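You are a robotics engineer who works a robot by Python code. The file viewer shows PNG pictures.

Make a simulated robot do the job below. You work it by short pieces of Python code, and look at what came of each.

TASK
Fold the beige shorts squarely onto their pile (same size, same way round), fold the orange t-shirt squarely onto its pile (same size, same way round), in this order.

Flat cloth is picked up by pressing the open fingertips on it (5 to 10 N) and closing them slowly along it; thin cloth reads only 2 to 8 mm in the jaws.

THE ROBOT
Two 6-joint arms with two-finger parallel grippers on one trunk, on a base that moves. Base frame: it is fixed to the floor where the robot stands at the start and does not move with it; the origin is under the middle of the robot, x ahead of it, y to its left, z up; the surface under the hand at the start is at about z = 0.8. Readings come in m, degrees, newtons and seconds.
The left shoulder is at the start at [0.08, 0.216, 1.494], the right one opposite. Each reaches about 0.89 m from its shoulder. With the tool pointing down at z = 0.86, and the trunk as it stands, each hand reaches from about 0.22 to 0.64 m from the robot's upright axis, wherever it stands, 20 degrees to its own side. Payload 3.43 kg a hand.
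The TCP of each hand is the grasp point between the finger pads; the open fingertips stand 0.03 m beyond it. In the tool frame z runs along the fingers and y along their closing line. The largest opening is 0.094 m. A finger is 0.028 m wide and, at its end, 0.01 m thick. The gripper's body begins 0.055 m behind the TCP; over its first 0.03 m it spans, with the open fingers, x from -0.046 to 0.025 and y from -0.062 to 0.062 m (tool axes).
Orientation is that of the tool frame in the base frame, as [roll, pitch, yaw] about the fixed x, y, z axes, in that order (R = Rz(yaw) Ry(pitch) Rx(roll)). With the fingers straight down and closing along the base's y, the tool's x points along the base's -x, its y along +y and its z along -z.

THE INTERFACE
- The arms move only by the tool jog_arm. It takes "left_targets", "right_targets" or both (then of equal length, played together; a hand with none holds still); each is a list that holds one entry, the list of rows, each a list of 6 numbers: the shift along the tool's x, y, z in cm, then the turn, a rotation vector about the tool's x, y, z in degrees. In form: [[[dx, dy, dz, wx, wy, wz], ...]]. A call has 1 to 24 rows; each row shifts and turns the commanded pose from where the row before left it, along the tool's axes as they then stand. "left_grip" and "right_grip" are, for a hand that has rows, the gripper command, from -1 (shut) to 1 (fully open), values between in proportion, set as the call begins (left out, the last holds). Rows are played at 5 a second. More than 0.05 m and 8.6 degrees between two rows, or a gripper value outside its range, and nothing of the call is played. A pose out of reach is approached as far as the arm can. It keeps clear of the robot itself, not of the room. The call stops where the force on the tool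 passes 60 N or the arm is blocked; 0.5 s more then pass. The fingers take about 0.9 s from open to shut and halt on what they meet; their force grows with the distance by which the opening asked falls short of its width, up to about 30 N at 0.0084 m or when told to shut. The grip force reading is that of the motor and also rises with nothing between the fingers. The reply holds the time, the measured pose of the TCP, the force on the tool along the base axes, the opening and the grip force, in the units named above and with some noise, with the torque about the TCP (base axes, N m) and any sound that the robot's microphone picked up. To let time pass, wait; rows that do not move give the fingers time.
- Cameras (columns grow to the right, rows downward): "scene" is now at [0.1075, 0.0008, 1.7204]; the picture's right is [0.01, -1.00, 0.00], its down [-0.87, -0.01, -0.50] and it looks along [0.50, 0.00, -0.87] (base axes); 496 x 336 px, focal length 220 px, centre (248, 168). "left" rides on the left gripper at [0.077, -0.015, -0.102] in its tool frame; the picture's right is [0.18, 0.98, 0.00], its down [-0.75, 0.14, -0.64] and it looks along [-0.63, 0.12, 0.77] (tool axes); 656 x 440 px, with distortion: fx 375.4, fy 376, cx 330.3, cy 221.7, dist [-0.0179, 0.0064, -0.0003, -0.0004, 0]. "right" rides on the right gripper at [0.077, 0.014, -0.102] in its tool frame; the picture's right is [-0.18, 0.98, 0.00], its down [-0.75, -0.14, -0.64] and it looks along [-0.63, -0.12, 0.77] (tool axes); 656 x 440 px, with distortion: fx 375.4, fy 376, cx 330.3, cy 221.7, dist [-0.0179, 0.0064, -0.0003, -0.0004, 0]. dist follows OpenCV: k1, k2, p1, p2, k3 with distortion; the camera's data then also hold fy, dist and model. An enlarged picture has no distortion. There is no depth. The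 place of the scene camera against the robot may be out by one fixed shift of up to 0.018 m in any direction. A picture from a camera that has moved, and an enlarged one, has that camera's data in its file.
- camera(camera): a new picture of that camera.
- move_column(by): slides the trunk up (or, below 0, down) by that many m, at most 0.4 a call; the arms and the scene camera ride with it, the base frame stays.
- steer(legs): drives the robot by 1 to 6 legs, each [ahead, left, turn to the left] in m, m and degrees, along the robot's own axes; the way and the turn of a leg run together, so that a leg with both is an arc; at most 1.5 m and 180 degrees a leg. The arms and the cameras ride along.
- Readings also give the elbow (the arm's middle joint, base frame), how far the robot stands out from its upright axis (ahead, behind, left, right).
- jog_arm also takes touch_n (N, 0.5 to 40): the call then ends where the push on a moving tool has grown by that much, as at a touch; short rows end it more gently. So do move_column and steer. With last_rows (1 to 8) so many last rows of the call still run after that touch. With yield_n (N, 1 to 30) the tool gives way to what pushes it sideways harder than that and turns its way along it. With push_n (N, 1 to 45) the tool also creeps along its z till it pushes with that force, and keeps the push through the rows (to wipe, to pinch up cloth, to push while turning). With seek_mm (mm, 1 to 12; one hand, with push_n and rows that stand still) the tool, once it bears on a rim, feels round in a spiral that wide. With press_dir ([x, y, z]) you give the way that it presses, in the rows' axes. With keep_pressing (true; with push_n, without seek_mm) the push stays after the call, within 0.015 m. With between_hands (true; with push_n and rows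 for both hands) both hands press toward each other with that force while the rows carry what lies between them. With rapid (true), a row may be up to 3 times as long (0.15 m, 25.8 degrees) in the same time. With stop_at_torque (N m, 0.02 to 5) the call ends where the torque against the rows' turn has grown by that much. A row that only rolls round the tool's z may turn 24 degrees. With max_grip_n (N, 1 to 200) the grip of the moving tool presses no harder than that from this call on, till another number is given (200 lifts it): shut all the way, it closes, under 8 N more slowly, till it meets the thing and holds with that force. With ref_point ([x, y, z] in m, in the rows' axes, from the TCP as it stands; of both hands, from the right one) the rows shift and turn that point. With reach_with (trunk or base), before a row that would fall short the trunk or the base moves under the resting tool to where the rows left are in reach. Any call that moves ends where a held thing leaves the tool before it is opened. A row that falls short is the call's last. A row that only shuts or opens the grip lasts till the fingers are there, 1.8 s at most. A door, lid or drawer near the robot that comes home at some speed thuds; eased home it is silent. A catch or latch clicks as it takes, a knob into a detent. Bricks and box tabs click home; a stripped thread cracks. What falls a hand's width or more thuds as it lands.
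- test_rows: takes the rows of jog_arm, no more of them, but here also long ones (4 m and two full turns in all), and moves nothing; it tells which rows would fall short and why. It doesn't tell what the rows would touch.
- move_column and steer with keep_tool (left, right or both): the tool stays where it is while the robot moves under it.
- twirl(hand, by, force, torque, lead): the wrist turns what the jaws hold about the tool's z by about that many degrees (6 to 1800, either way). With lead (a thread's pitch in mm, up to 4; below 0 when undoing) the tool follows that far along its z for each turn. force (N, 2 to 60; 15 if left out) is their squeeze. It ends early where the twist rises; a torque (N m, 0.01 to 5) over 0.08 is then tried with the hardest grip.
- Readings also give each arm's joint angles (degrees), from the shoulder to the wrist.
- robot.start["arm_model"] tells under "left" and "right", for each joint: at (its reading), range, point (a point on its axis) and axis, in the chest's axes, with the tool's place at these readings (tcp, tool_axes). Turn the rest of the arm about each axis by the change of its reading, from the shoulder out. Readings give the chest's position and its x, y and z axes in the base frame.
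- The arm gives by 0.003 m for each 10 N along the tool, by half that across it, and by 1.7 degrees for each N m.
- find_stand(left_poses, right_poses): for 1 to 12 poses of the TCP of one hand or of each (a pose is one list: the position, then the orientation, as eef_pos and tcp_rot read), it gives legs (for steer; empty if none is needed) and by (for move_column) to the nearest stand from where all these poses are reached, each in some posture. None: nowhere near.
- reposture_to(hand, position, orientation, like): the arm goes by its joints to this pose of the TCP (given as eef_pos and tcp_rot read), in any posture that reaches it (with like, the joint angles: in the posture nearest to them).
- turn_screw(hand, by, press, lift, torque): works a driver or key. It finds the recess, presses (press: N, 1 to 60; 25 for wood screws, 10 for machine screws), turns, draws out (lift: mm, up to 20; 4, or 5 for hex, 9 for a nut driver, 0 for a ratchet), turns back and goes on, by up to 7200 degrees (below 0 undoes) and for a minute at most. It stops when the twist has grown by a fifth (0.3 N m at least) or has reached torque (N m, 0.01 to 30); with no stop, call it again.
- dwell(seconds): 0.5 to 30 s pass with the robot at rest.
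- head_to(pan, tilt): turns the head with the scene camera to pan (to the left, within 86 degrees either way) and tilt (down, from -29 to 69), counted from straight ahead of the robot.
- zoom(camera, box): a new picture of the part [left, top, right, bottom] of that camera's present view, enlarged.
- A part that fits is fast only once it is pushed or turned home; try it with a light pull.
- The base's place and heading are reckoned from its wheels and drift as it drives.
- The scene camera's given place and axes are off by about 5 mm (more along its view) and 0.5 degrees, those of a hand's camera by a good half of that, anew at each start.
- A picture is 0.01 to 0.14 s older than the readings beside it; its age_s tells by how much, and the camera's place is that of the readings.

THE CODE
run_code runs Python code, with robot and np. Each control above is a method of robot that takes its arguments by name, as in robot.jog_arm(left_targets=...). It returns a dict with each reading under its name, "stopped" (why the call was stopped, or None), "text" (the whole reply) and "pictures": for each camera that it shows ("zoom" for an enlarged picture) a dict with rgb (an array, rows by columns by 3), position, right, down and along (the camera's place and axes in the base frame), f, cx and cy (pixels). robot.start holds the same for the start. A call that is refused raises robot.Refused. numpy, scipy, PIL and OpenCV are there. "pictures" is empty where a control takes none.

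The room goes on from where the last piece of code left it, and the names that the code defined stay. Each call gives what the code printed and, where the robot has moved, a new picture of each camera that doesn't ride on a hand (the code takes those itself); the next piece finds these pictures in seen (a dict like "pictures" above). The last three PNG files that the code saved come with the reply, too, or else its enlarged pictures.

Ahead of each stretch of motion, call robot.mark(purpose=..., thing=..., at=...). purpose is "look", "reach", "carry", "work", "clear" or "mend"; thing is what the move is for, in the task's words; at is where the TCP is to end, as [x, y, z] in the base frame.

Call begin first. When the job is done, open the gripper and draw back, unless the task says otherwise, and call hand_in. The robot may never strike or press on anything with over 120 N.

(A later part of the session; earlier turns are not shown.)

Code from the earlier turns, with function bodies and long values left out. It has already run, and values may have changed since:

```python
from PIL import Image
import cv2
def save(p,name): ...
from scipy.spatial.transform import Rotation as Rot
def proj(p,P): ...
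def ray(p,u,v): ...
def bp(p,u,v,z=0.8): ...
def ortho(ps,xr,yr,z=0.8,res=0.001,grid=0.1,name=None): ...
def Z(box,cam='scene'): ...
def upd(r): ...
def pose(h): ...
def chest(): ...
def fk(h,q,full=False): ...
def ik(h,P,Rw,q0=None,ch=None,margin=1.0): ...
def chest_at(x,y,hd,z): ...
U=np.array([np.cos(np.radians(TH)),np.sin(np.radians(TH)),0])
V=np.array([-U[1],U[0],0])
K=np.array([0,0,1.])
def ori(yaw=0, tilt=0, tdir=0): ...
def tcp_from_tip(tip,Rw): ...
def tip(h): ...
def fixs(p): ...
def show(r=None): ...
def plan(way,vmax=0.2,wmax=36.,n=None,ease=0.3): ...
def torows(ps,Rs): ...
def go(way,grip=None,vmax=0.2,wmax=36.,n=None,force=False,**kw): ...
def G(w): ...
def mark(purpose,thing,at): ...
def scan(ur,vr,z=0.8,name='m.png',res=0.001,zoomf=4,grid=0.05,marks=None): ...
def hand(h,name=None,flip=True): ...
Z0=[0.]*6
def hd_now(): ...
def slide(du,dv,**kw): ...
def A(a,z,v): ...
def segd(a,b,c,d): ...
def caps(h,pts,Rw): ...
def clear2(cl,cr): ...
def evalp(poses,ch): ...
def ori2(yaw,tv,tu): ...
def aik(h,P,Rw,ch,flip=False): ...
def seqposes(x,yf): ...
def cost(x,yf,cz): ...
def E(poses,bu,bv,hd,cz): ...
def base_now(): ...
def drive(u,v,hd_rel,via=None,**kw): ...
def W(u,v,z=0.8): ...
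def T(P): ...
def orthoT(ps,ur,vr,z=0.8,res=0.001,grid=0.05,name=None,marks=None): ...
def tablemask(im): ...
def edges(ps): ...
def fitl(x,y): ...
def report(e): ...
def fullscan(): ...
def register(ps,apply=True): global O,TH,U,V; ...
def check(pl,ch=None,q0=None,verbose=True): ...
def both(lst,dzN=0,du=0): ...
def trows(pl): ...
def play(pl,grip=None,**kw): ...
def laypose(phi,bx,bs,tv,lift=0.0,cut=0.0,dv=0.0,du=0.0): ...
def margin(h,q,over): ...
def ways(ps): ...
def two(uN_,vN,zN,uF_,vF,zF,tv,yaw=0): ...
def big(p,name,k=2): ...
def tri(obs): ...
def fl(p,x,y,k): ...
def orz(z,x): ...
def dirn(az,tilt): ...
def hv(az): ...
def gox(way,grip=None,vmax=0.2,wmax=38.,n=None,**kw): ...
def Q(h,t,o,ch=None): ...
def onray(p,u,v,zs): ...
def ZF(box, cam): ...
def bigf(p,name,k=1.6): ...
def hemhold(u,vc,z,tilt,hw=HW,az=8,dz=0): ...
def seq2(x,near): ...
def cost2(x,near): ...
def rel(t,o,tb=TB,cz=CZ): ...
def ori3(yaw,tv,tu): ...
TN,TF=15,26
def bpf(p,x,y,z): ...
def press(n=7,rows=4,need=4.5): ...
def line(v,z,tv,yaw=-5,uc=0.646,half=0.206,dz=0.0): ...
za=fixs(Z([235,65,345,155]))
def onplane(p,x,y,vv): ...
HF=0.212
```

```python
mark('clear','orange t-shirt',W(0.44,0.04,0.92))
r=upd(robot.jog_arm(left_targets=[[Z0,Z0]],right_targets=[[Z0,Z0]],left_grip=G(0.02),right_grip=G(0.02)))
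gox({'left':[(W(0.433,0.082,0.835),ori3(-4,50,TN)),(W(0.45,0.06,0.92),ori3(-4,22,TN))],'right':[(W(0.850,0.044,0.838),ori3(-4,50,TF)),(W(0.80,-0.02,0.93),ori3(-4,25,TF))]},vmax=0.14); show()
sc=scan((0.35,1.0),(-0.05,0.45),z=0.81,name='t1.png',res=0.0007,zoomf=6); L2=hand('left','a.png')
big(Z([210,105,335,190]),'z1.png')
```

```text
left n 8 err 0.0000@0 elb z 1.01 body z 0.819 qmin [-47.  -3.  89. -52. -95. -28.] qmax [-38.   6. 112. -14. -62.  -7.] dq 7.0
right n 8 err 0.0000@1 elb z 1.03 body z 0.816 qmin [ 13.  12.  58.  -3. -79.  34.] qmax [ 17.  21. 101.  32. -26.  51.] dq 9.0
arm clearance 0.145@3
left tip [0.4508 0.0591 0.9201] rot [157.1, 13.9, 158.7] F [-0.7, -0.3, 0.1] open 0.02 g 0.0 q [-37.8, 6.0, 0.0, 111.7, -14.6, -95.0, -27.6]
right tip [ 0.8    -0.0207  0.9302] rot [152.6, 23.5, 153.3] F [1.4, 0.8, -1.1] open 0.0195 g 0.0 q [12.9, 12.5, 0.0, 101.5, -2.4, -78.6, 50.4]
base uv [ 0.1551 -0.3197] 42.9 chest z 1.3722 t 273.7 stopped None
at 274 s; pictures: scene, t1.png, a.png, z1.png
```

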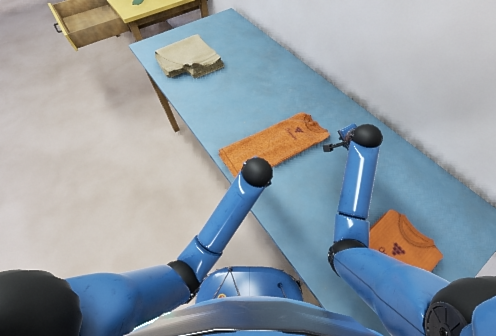

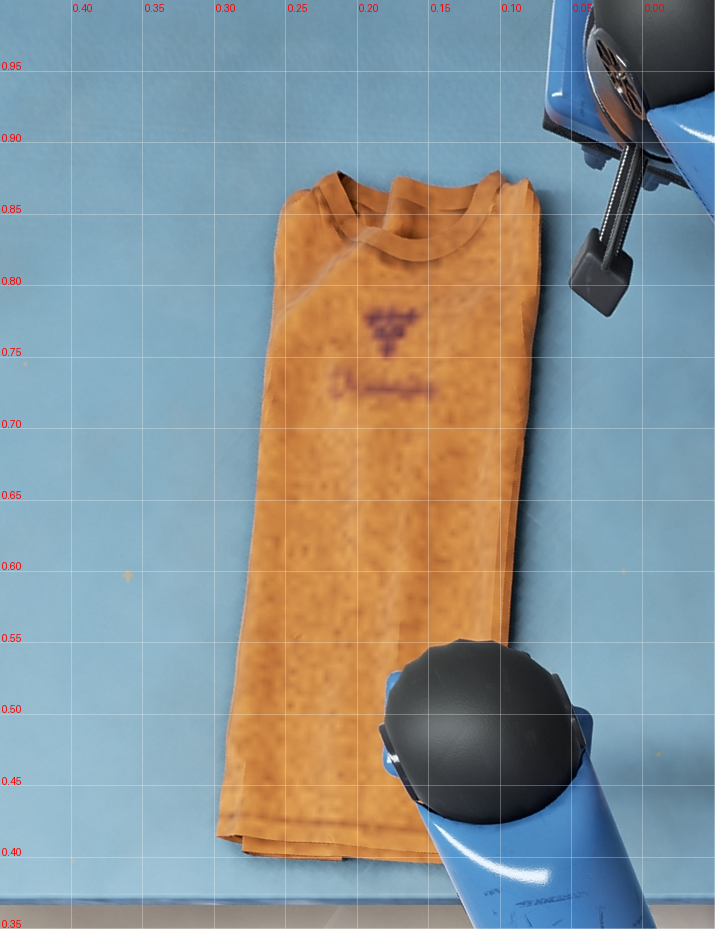

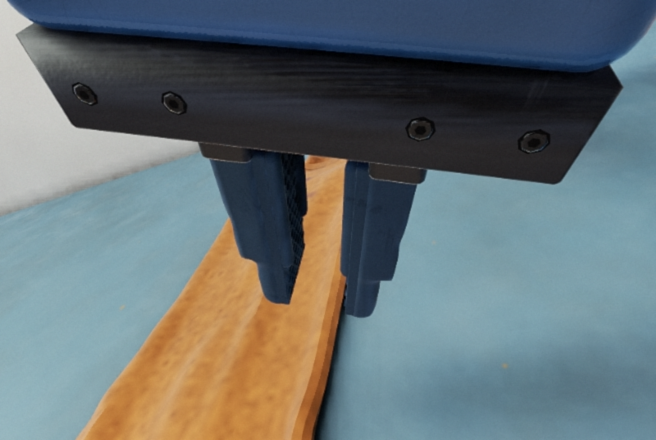

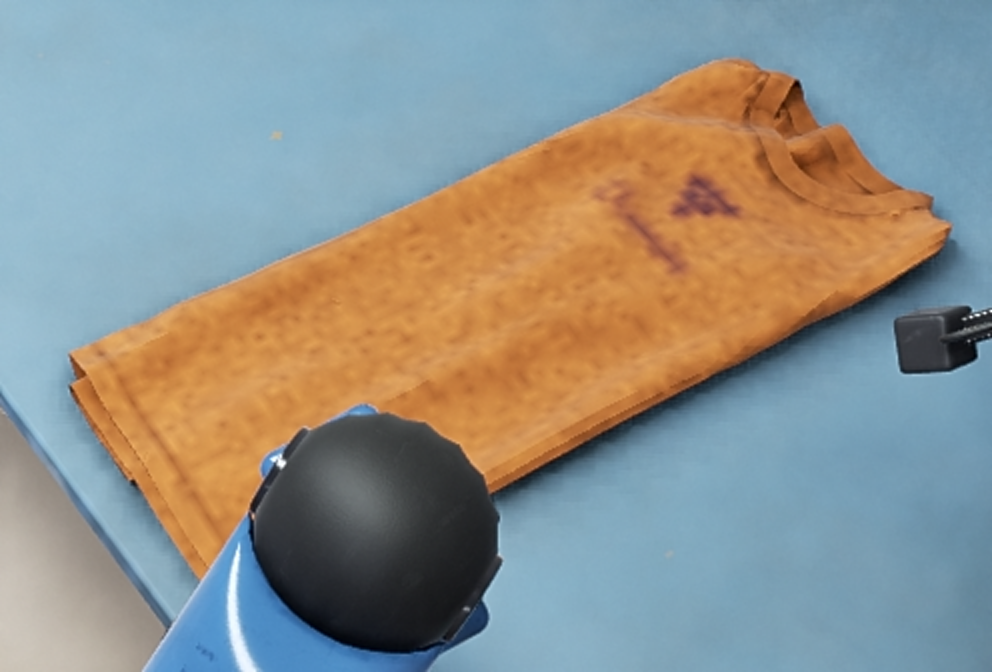

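```python
SP=9
def pair(u,v,z,tilt,yaw=0,half=0.058,dz=0):
    Rz=Rot.from_euler('z',yaw,degrees=True); Ry=Rot.from_rotvec(np.cross(-K,U)*np.radians(tilt)); n=hv(90+yaw)
    return {'left':(W(u+half*n[0],v+half*n[1],z+dz),Rz*Ry*ori(-90,SP,-90)),'right':(W(u-half*n[0],v-half*n[1],z-dz),Rz*Ry*ori(90,SP,90))}
E([pair(0.632,0.178,0.81,0,-5),pair(0.66,0.16,0.98,25,-3),pair(0.72,0.10,1.11,48)],0.08,0.08,-2,1.372)
E([pair(0.84,-0.388,1.06,48),pair(0.70,-0.388,0.99,50),pair(0.565,-0.388,0.885,55)],0.08,-0.33,-2,1.372)
mark('reach','orange t-shirt',W(0.632,0.235,0.84))
drive(0.08,0.08,-2); fs=fullscan(); register(fs); show()
sc=scan((0.35,1.0),(-0.05,0.45),z=0.812,name='t1.png',res=0.0007,zoomf=6)
```

```text
margin 13.6 clear 0.051
    ('left', [-0.0, 19.0, 78.0, 9.0, -97.0, -91.0], 1.04)
    ('right', [-27.0, 28.0, 64.0, 8.0, -87.0, -60.0], 1.07)
    0.051
    ('left', [-3.0, 14.0, 113.0, 8.0, -101.0, -87.0], 1.03)
    ('right', [-29.0, 22.0, 101.0, -4.0, -97.0, -63.0], 1.05)
    0.051
    ('left', [-12.0, 20.0, 120.0, -2.0, -92.0, -80.0], 1.05)
    ('right', [-22.0, 24.0, 114.0, -6.0, -89.0, -77.0], 1.06)
    0.051
margin 30.7 clear 0.051
    ('left', [-17.0, 34.0, 85.0, -6.0, -71.0, -75.0], 1.09)
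    ('right', [-9.0, 33.0, 88.0, 4.0, -72.0, -86.0], 1.09)
    0.051
    ('left', [-24.0, 10.0, 108.0, -12.0, -69.0, -69.0], 1.02)
    ('right', [-12.0, 7.0, 112.0, 1.0, -69.0, -84.0], 1.02)
    0.051
    ('left', [-38.0, -13.0, 111.0, -31.0, -51.0, -45.0], 1.01)
    ('right', [-18.0, -20.0, 116.0, -7.0, -41.0, -76.0], 1.02)
    0.051
reg 2.5 [ 0.0147 -0.0268] {'near': 96, 'far': 126, 'left': 16, 'right': 77}
left tip [0.5463 0.0623 0.92  ] rot [157.1, 13.9, 105.7] F [-0.8, 0.7, 0.0] open 0.02 g 0.2 q [-37.8, 6.0, 0.0, 111.6, -14.5, -94.9, -27.6]
right tip [ 0.6783 -0.2701  0.9302] rot [152.5, 23.4, 100.3] F [0.9, -0.4, -1.1] open 0.0195 g 0.1 q [12.9, 12.5, 0.0, 101.5, -2.4, -78.6, 50.5]
base uv [0.0711 0.0925] -10.1 chest z 1.3722 t 276.7 stopped None
at 277 s; pictures: scene, t1.png
```

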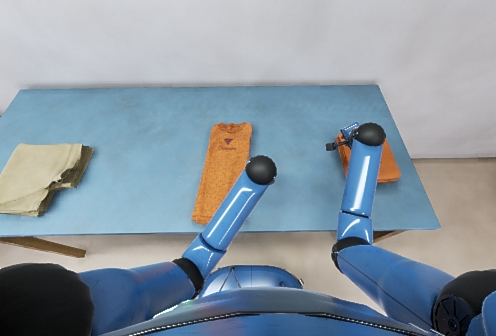

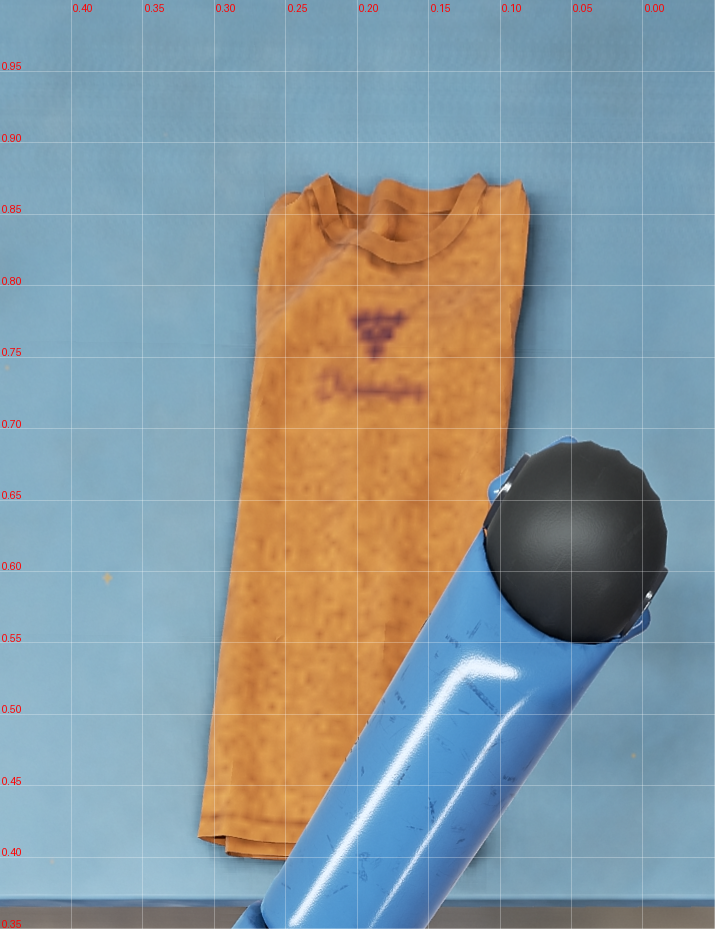

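```python
p1=pair(0.631,0.193,0.86,0,-5.5,half=0.06)
gox({'left':[(W(0.60,0.19,0.91),ori(-80,10,-60)),p1['left']],'right':[(W(0.65,-0.07,0.925),ori(10,12,40)),p1['right']]},grip={'left':G(0.052),'right':G(0.052)},vmax=0.2,wmax=41); show()
L2=hand('left','a.png'); R2=hand('right','b.png')
a=orthoT([L2],(0.5,0.76),(0.05,0.35),z=0.812,res=0.0005,name='t2.png',marks=[T(tip('left')),T(tip('right'))])
b=orthoT([R2],(0.5,0.76),(0.05,0.35),z=0.812,res=0.0005,name='t3.png',marks=[T(tip('left')),T(tip('right'))])
I=Image.new('RGB',(1200,520)); I.paste(Image.open('t2.png'),(0,0)); I.paste(Image.open('t3.png'),(600,0)); I.save('t2.png'); import os; os.remove('t3.png')
```

```text
left n 20 err 0.0000@0 elb z 1.02 body z 0.940 qmin [ -38.    6.   82.  -14. -110.  -91.] qmax [ -1.  22. 112.   9. -95. -28.] dq 5.0
right n 20 err 0.0000@0 elb z 1.03 body z 0.940 qmin [ -26.   13.   71.   -2. -106.  -59.] qmax [ 13.  29. 103.   8. -79.  51.] dq 7.0
arm clearance 0.055@20
left tip [0.637  0.2533 0.8601] rot [179.9, 9.0, 75.6] F [0.8, 0.6, -0.4] open 0.052 g 0.0 q [-0.8, 22.1, 0.0, 82.1, 9.3, -104.5, -91.1]
right tip [0.625  0.1337 0.86  ] rot [179.8, 8.9, -104.3] F [0.5, -0.2, -0.2] open 0.0515 g 0.0 q [-26.0, 29.1, 0.0, 71.0, 7.8, -95.7, -58.9]
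base uv [0.0712 0.0926] -10.1 chest z 1.3722 t 281.9 stopped None
at 282 s; pictures: scene, a.png, b.png, t2.png
```

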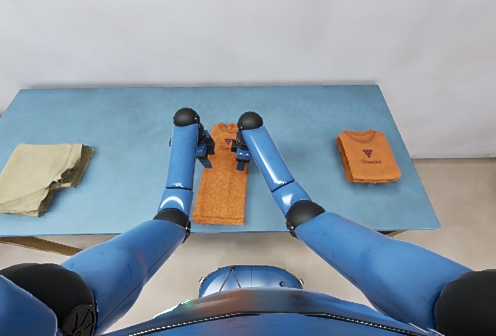

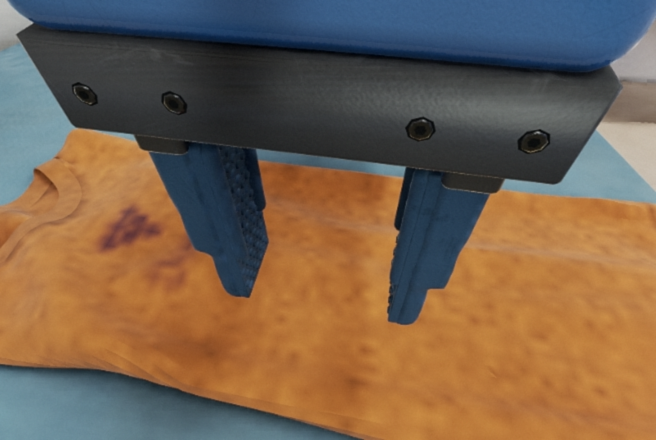

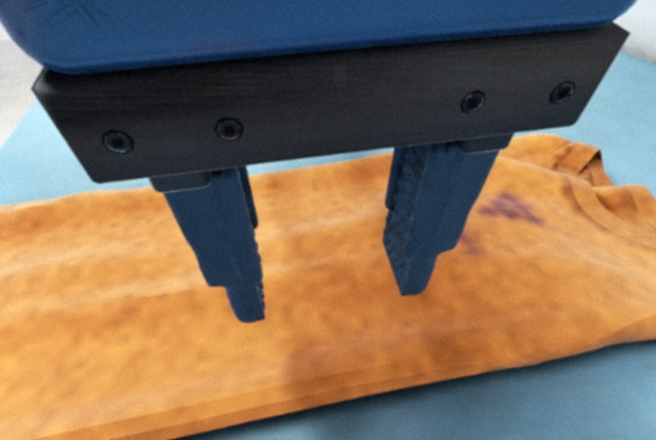

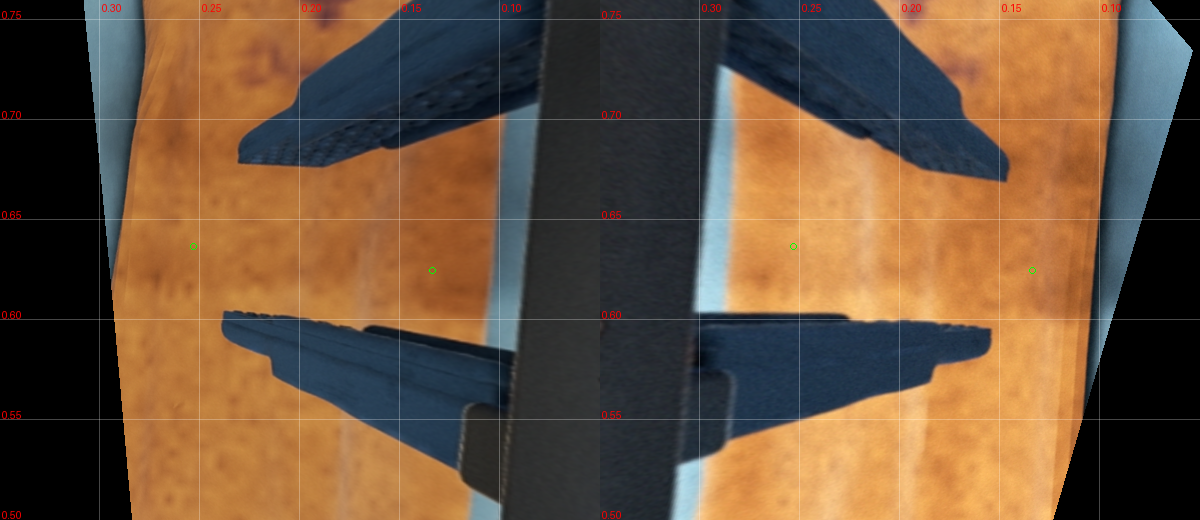

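```python
HP=0.056
gox(ways([pair(0.631,0.195,0.8085,0,-5.5,half=HP)]),vmax=0.08)
press(8,4,5)
for w in (0.036,0.02,0.0):
    r=upd(robot.jog_arm(left_targets=[[Z0]*2],right_targets=[[Z0]*2],left_grip=G(w),right_grip=G(w),push_n=8))
show(); L2=hand('left','a.png'); R2=hand('right','b.png')
```

```text
left n 5 err 0.0000@2 elb z 1.05 body z 0.889 qmin [  -1.   22.   74.    9. -104.  -92.] qmax [ -1.  22.  82.   9. -96. -91.] dq 3.0
right n 5 err 0.0000@0 elb z 1.07 body z 0.889 qmin [-27.  29.  61.   8. -96. -60.] qmax [-26.  30.  71.   8. -86. -59.] dq 3.0
arm clearance 0.047@5
[0.6368 0.2503 0.8053] [0.6261 0.14   0.8059] [0.0, 2.6, 7.5] [1.0, -3.5, 6.8]
left tip [0.6365 0.2495 0.8051] rot [179.9, 9.1, 75.8] F [0.0, 1.8, 8.6] open 0.007 g 15.9 q [-1.2, 21.9, 0.0, 72.4, 9.1, -94.6, -92.1]
right tip [0.6259 0.1407 0.8058] rot [-179.8, 8.8, -104.1] F [2.7, 0.2, 6.5] open 0.0043 g 7.7 q [-26.7, 30.3, 0.0, 58.9, 7.5, -84.8, -59.7]
base uv [0.0712 0.0926] -10.1 chest z 1.3722 t 292.3 stopped None
at 292 s; pictures: scene, a.png, b.png
```

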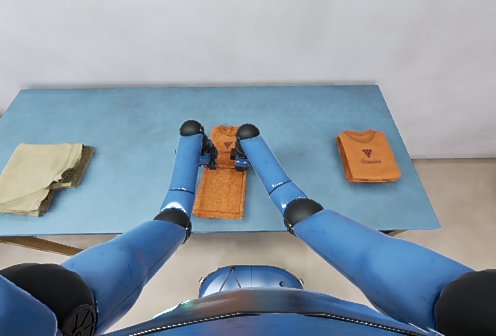

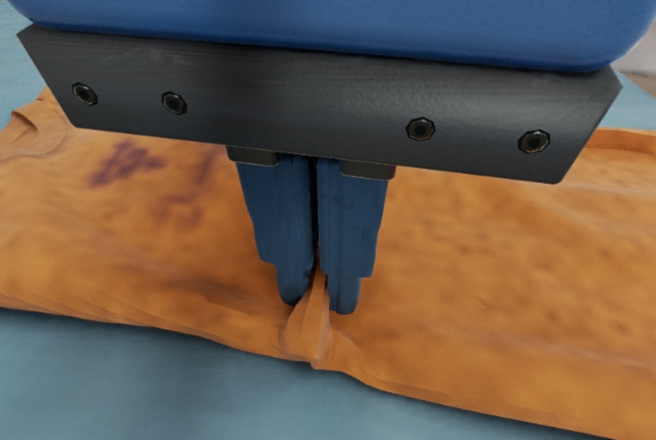

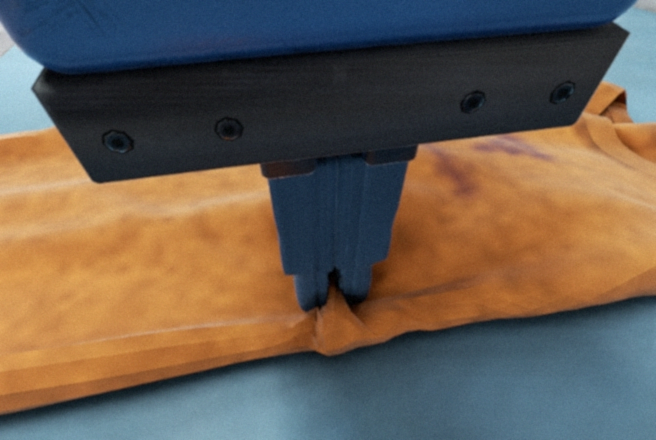

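```python
HP=0.0555
mark('carry','orange t-shirt',W(0.565,-0.33,0.9))
gox(ways([pair(0.633,0.195,0.88,5,-5.5,half=HP),pair(0.65,0.19,1.0,24,-5,half=HP),pair(0.71,0.13,1.105,44,0,half=HP)]),vmax=0.14); show()
z1=fixs(Z([170,70,310,220])); big(z1,'z1.png'); L2=hand('left','a.png'); R2=hand('right','b.png')
```

```text
left n 14 err 0.0000@5 elb z 1.04 body z 0.885 qmin [ -11.   18.   72.    0. -106.  -92.] qmax [ -1.  23. 118.  10. -95. -81.] dq 6.0
right n 14 err 0.0000@0 elb z 1.06 body z 0.886 qmin [ -31.   25.   59.   -8. -100.  -75.] qmax [-23.  30. 110.   8. -85. -58.] dq 6.0
arm clearance 0.044@0
left tip [0.7108 0.185  1.0996] rot [136.0, 6.4, 74.9] F [-0.2, 0.5, -0.1] open 0.0065 g 15.4 q [-11.0, 22.3, 0.0, 117.0, 0.4, -95.0, -81.1]
right tip [0.7105 0.073  1.0995] rot [-135.7, 6.8, -92.9] F [2.2, -0.5, -2.1] open 0.004 g 7.0 q [-22.7, 25.7, 0.0, 110.8, -6.0, -92.1, -74.5]
base uv [0.0712 0.0926] -10.1 chest z 1.3722 t 295.7 stopped None
at 298 s; pictures: scene, z1.png, a.png, b.png
```

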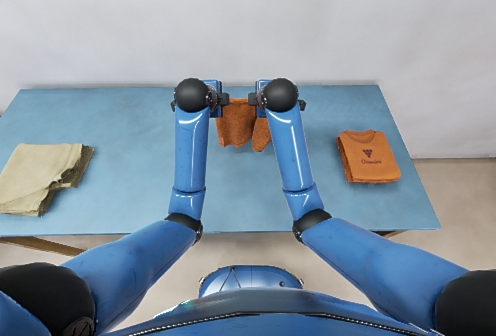

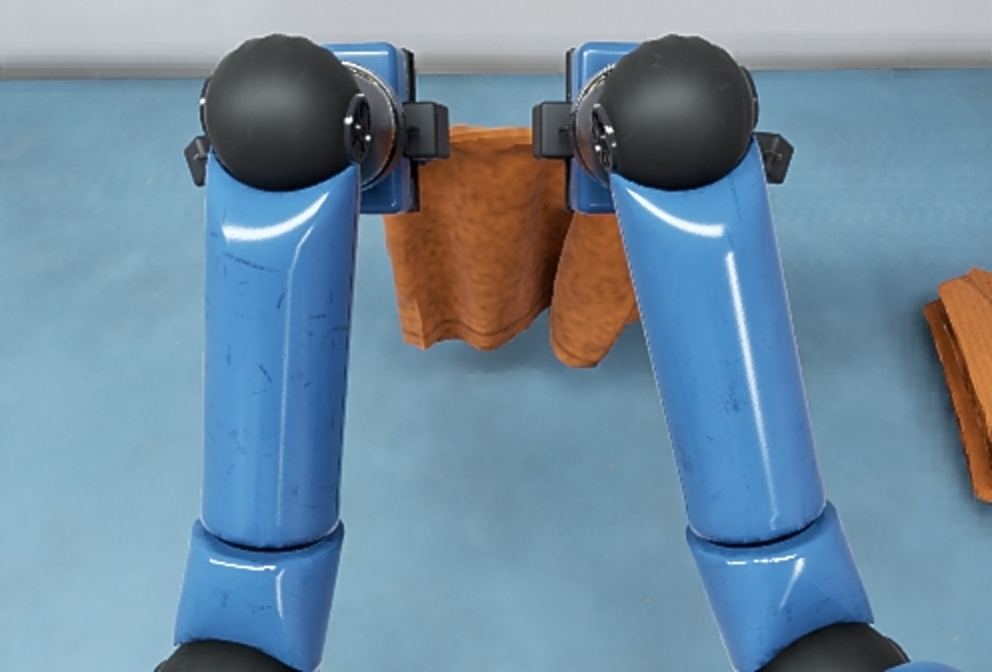

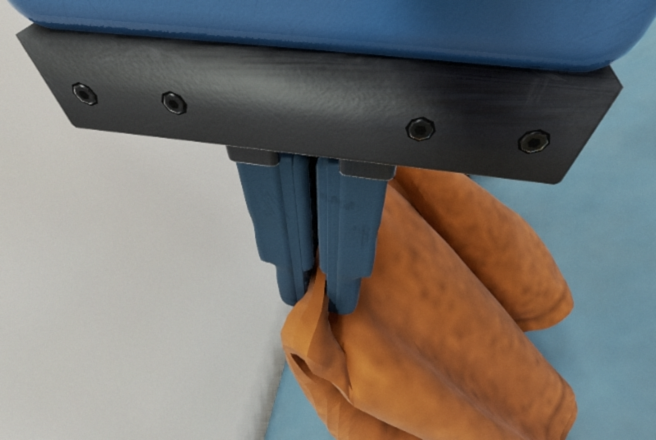

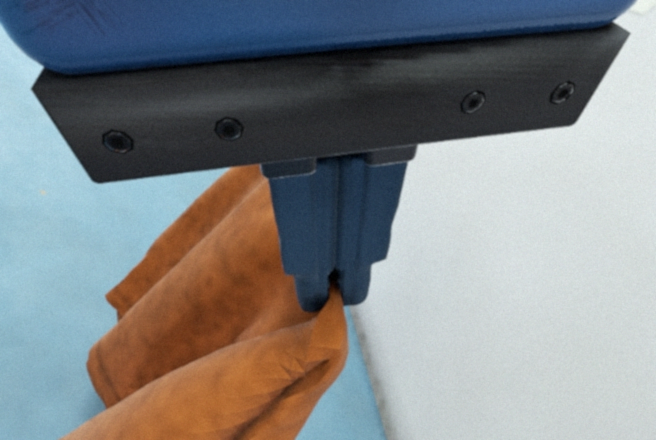

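```python
z1=fixs(Z([205,90,295,160])); big(z1,'z1.png')
zr=ZF([0,160,420,440],'right'); bigf(zr,'z2.png'); zl=ZF([240,160,656,440],'left'); bigf(zl,'z3.png')
```

```text
at 298 s; pictures: z1.png, z2.png, z3.png
```

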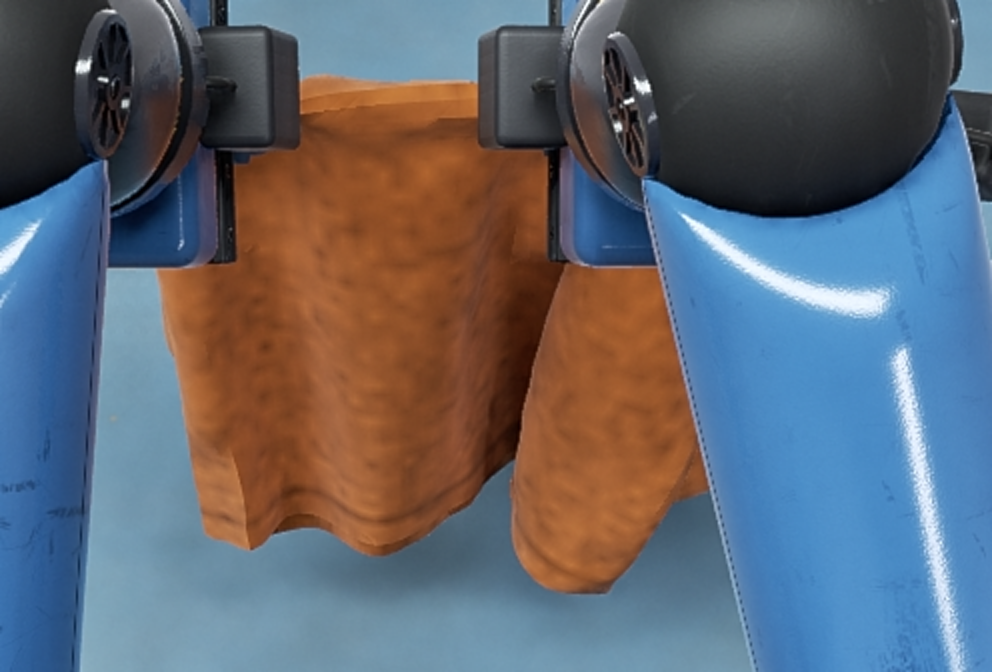

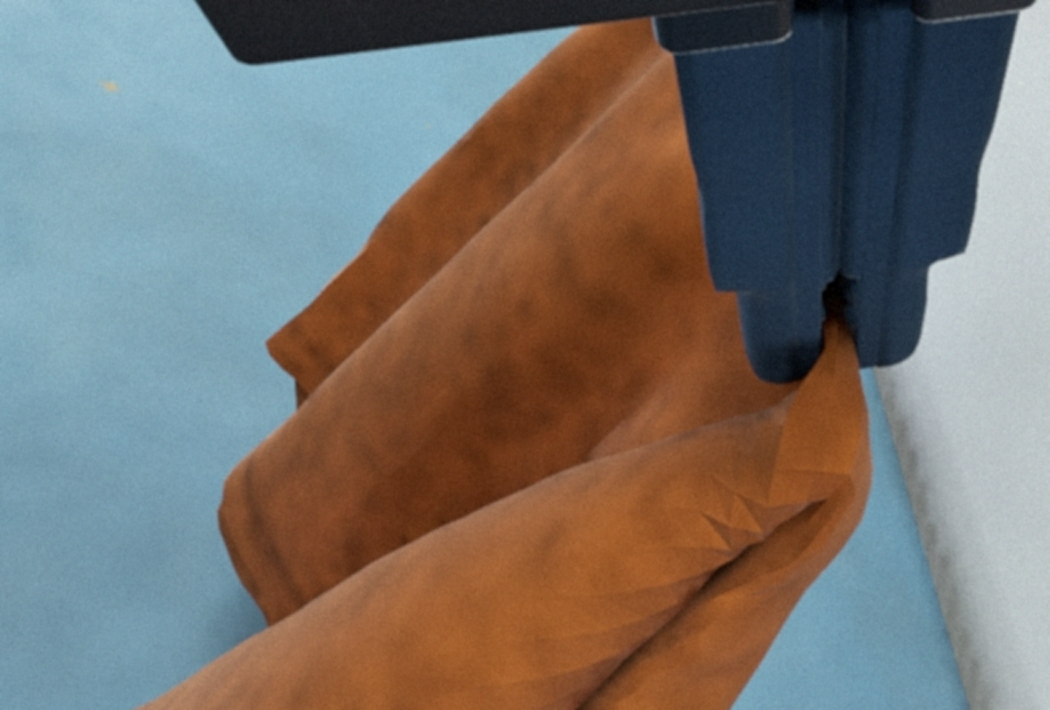

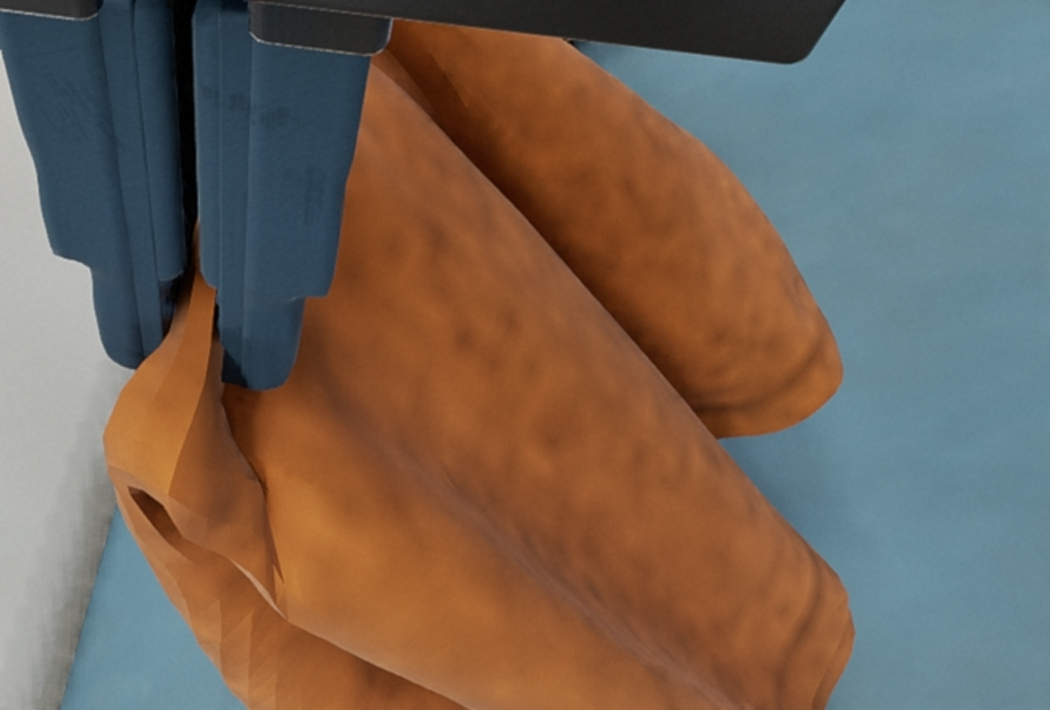

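```python
mark('mend','orange t-shirt',W(0.68,0.10,1.0))
r=upd(robot.jog_arm(right_targets=[[Z0,[0,0,-0.6,0,0,0],[0,0,-2,0,0,0]]],right_grip=G(0.04)))
gox({'left':[(W(0.705,0.175,1.24),orz(dirn(-12,64),hv(78))),(W(0.70,0.16,1.36),orz(dirn(-15,80),hv(75)))],
     'right':[(W(0.64,-0.01,1.08),orz(dirn(30,66),[0.2,-0.7,-0.6])),(W(0.59,-0.03,1.02),orz(dirn(52,88),[0,0,-1]))]},grip={'left':-1},vmax=0.18); show()
upd(robot.dwell(seconds=0.5))
R2=hand('right','b.png'); z1=fixs(Z([160,20,320,190])); big(z1,'z1.png')
```

```text
left n 13 err 0.0000@8 elb z 1.05 body z 1.115 qmin [-14.  22. 117.  -2. -96. -90.] qmax [-11.  35. 134.   0. -89. -81.] dq 3.0
right n 13 err 0.0000@13 elb z 1.01 body z 0.915 qmin [-23.  -6. 106.  -6. -97. -78.] qmax [ 16.  26. 128.  84. -67. -71.] dq 9.0
arm clearance 0.053@0
left tip [0.7008 0.1606 1.3595] rot [99.8, 0.1, 66.5] F [-1.2, 1.0, 0.5] open 0.0065 g 15.5 q [-14.1, 34.8, 0.0, 134.0, -0.8, -88.5, -89.8]
right tip [ 0.5904 -0.0309  1.0197] rot [-179.0, 87.9, -135.3] F [1.9, -2.2, 1.6] open 0.04 g 0.1 q [15.9, -5.9, 0.0, 106.2, 84.1, -70.5, -78.3]
base uv [0.0712 0.0926] -10.1 chest z 1.3722 t 304.8 stopped None
at 306 s; pictures: scene, b.png, z1.png
```

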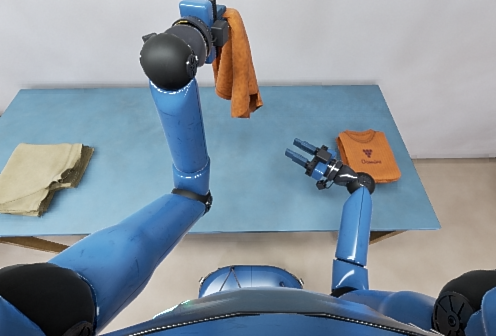

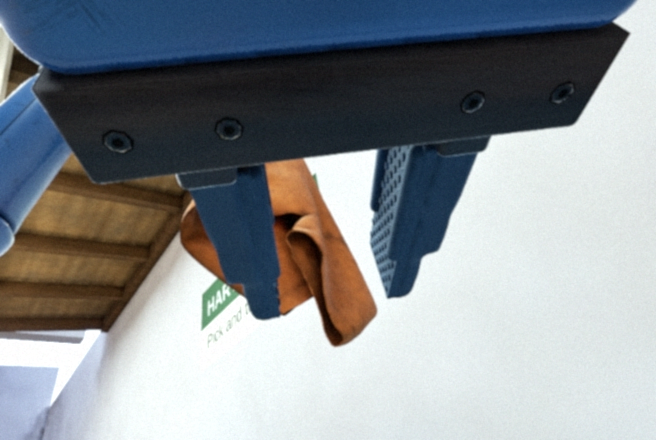

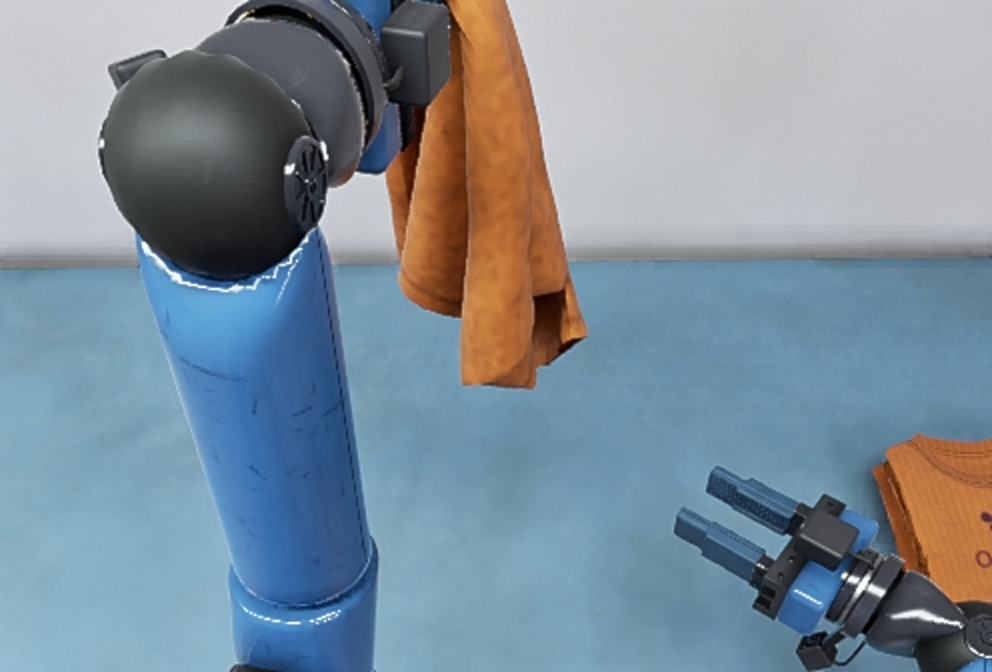

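```python
show()
import inspect
```

```text
left tip [0.7002 0.1606 1.3599] rot [99.8, 0.1, 66.5] F [-0.8, 1.2, -0.2] open 0.0065 g 14.8 q [-14.1, 34.8, 0.0, 134.1, -0.8, -88.7, -89.8]
right tip [ 0.5904 -0.031   1.0202] rot [-179.3, 88.0, -135.8] F [1.1, -2.7, 1.0] open 0.04 g 0.1 q [15.9, -5.9, 0.0, 106.3, 84.1, -70.4, -78.3]
base uv [0.0712 0.0926] -10.1 chest z 1.3722 t 305.6 stopped None
at 306 s; pictures: none, as the robot has not moved
```

```python
z1=fixs(Z([160,0,340,200])); save(z1['rgb'],'z1.png'); print(z1['rgb'].shape)
pr=hand('right'); bigf(pr,'r.png',1.6)
pl=hand('left'); bigf(pl,'l.png',1.6)
```

```text
(336, 496, 3)
at 306 s; pictures: z1.png, r.png, l.png
```

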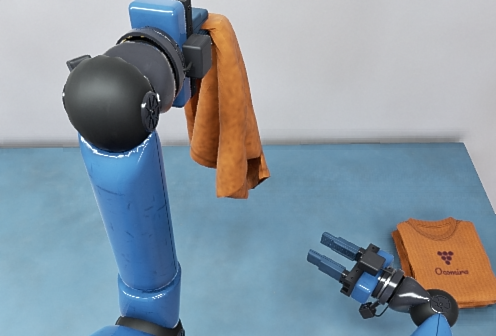

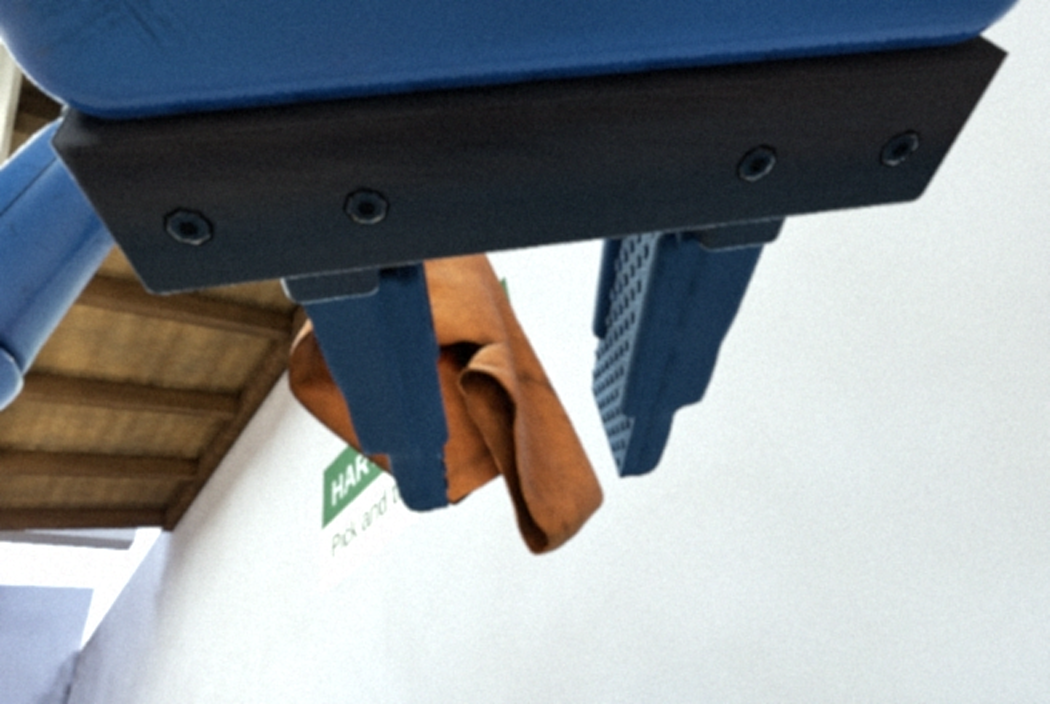

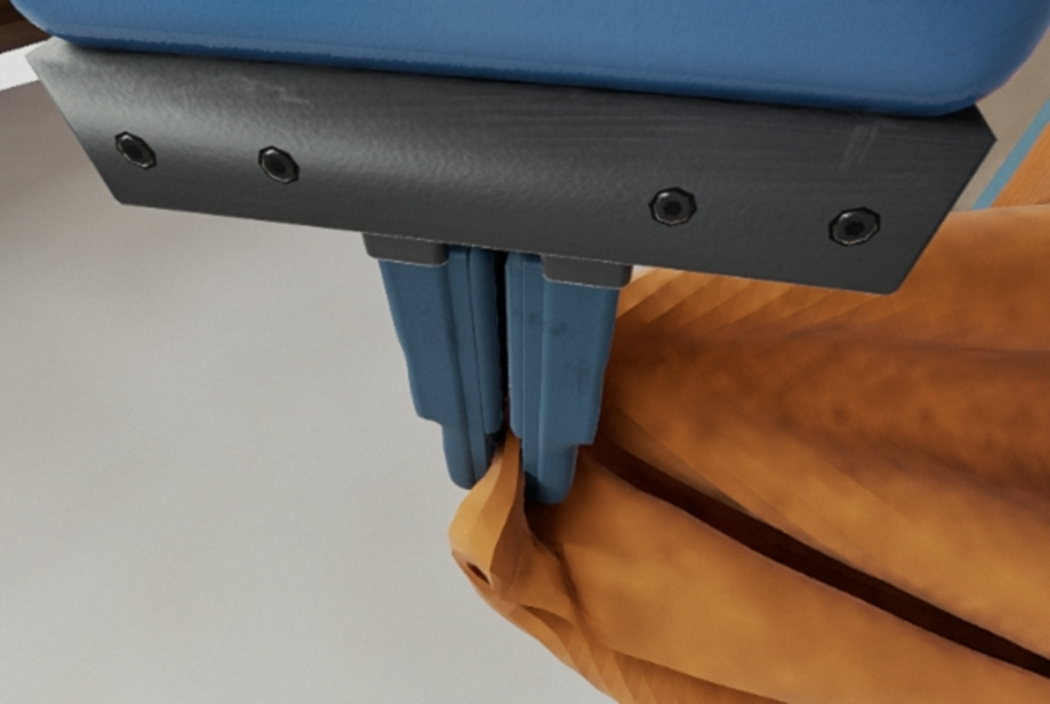

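```python
z1=fixs(Z([205,65,285,125])); big(z1,'z1.png',2)
z2=ZF([240,180,420,360],'right'); bigf(z2,'r.png',1.6)
z3=ZF([260,195,360,285],'right'); bigf(z3,'r2.png',1.6)
print(z2['rgb'].shape)
```

```text
(444, 656, 3)
at 306 s; pictures: z1.png, r.png, r2.png
```

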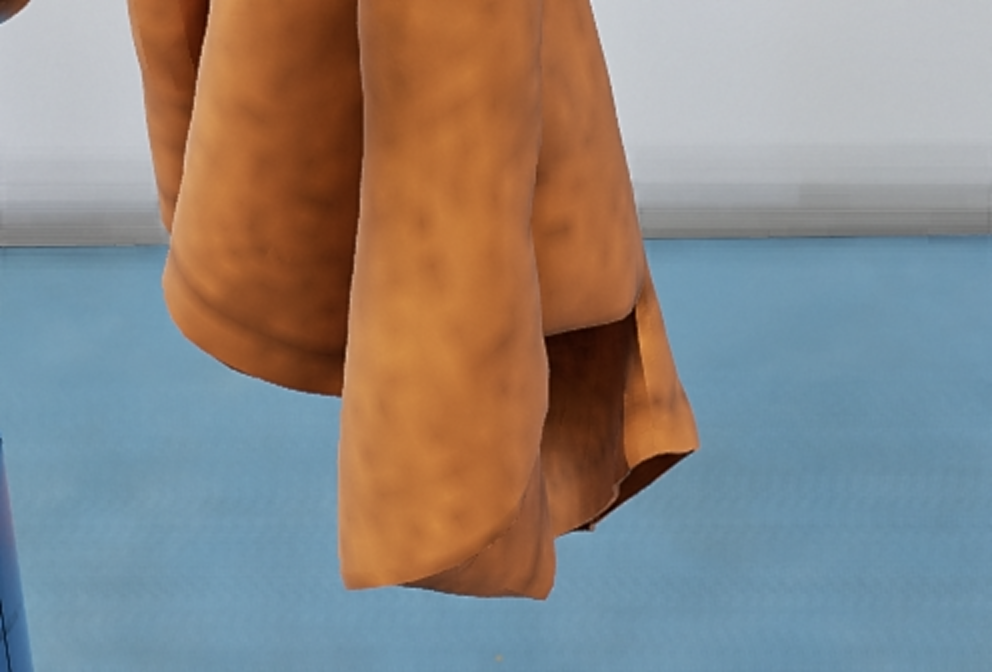

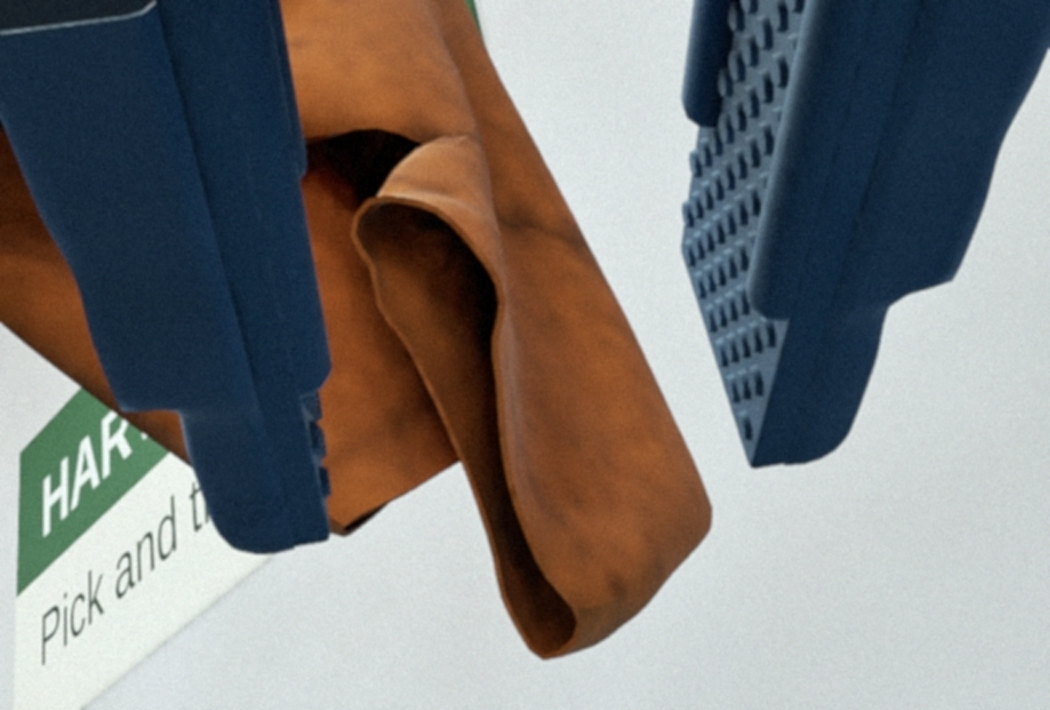

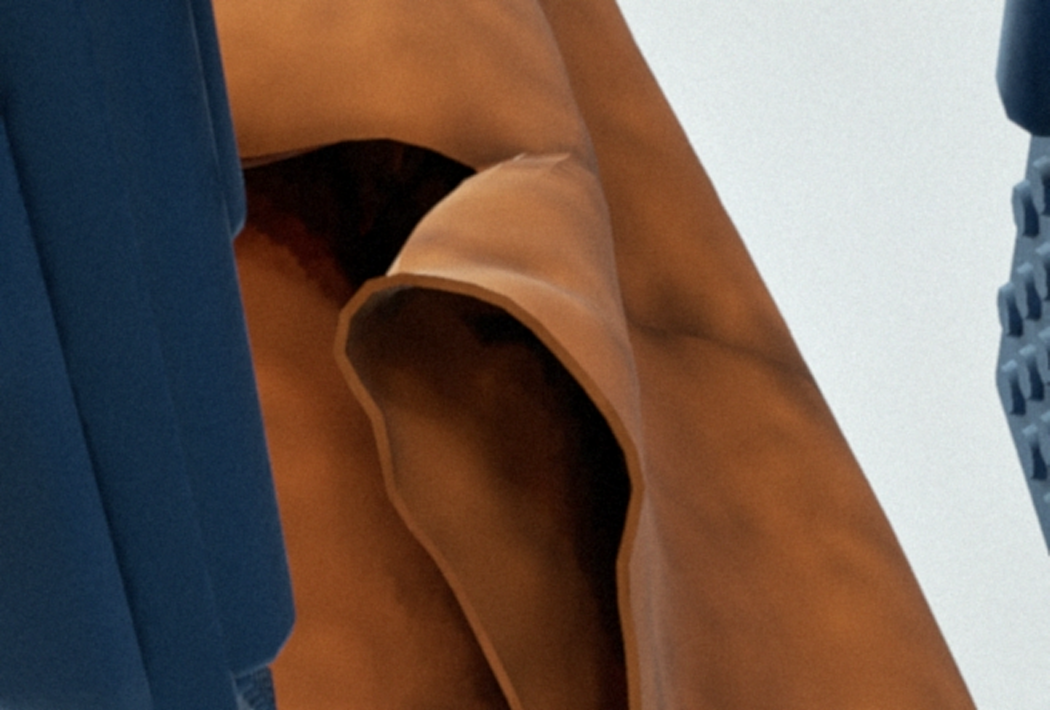

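```python
print(T(z1['position']), T(pr['position']), T(pl['position']))
for nm,(x,y) in {'cornerR':(550,598),'cornerL':(345,588),'edge':(540,440),'sleeveTip':(697,449),'sl2':(590,528),'hemL':(165,285),'hemL2':(340,393),'pit':(635,310)}.items():
    d=ray(z1,x/2,y/2); out=[]
    for zz in (1.10,1.07,1.04,1.01):
        P=z1['position']+d*(zz-z1['position'][2])/d[2]; out.append((T(P).round(3).tolist(),round(float(np.linalg.norm(P-tip('left'))),3)))
    print(nm,out)
def proj(p,P):
    d=np.array(P)-p['position']; return p['cx']+p['f']*(d@p['right'])/(d@p['along']), p['cy']+p['f']*(d@p['down'])/(d@p['along'])
im=cv2.resize(pr['rgb'][::-1,::-1].copy(),None,fx=1.6,fy=1.6,interpolation=cv2.INTER_CUBIC)
for (x,y),col in [((550,598),(255,0,0)),((345,588),(0,255,0)),((697,449),(0,0,255)),((165,285),(255,255,0))]:
    d=ray(z1,x/2,y/2)
    for zz in np.arange(1.16,0.95,-0.02):
        P=z1['position']+d*(zz-z1['position'][2])/d[2]; a,b=proj(pr,P); a,b=(656-a)*1.6,(440-b)*1.6
        cv2.circle(im,(int(a),int(b)),3,col,-1); cv2.putText(im,'%.2f'%zz,(int(a)+4,int(b)),0,0.35,col,1)
save(im,'r.png')
```

```text
[0.17968633 0.10933332 1.5987988 ] [ 0.49577396 -0.12981526  0.9475    ] [0.59183161 0.26854082 1.3673    ]
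cornerR [([0.636, 0.097, 1.1], 0.275), ([0.663, 0.096, 1.07], 0.299), ([0.691, 0.096, 1.04], 0.327), ([0.718, 0.095, 1.01], 0.356)]
cornerL [([0.64, 0.152, 1.1], 0.267), ([0.668, 0.155, 1.07], 0.292), ([0.696, 0.157, 1.04], 0.32), ([0.724, 0.16, 1.01], 0.351)]
edge [([0.695, 0.099, 1.1], 0.267), ([0.725, 0.098, 1.07], 0.298), ([0.756, 0.097, 1.04], 0.331), ([0.787, 0.097, 1.01], 0.366)]
sleeveTip [([0.69, 0.055, 1.1], 0.281), ([0.721, 0.052, 1.07], 0.31), ([0.752, 0.048, 1.04], 0.343), ([0.783, 0.045, 1.01], 0.378)]
sl2 [([0.661, 0.086, 1.1], 0.273), ([0.69, 0.084, 1.07], 0.3), ([0.719, 0.083, 1.04], 0.33), ([0.748, 0.081, 1.01], 0.362)]
hemL [([0.759, 0.207, 1.1], 0.27), ([0.794, 0.213, 1.07], 0.309), ([0.828, 0.219, 1.04], 0.35), ([0.863, 0.225, 1.01], 0.391)]
hemL2 [([0.714, 0.155, 1.1], 0.26), ([0.746, 0.158, 1.07], 0.293), ([0.778, 0.161, 1.04], 0.329), ([0.81, 0.163, 1.01], 0.367)]
pit [([0.746, 0.07, 1.1], 0.279), ([0.78, 0.068, 1.07], 0.315), ([0.814, 0.066, 1.04], 0.353), ([0.848, 0.063, 1.01], 0.392)]
at 306 s; pictures: r.png
```

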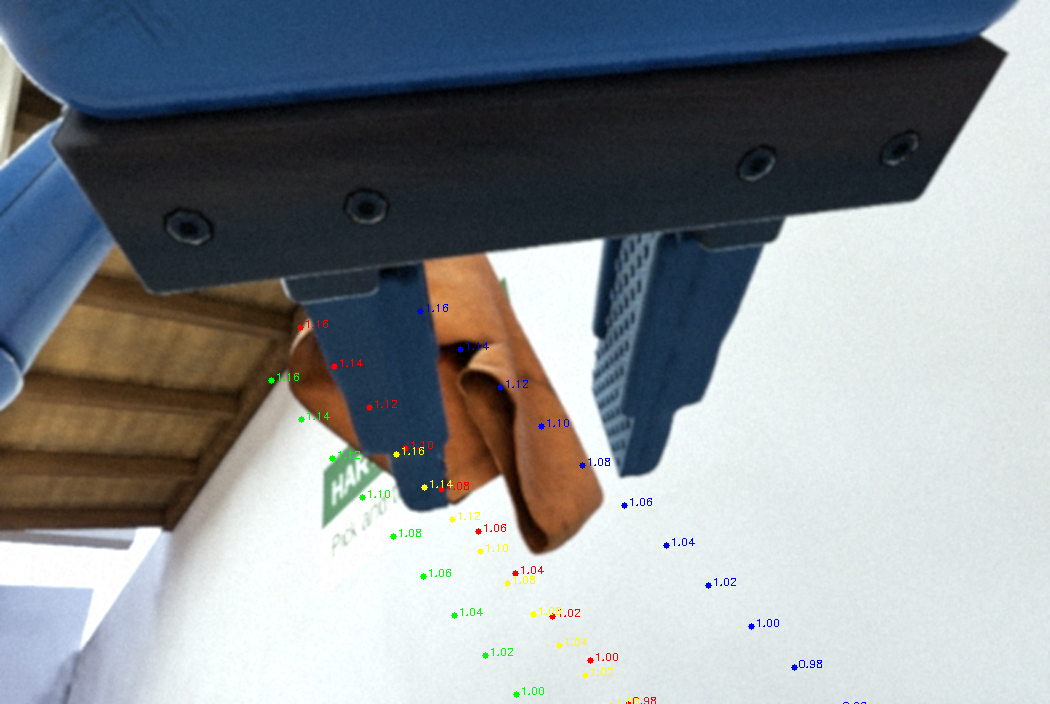

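```python
za=fixs(Z([228,95,262,125])); big(za,'z1.png',2)
zb=ZF([250,270,330,330],'right'); bigf(zb,'r.png',1.6)
```

```text
at 306 s; pictures: z1.png, r.png
```

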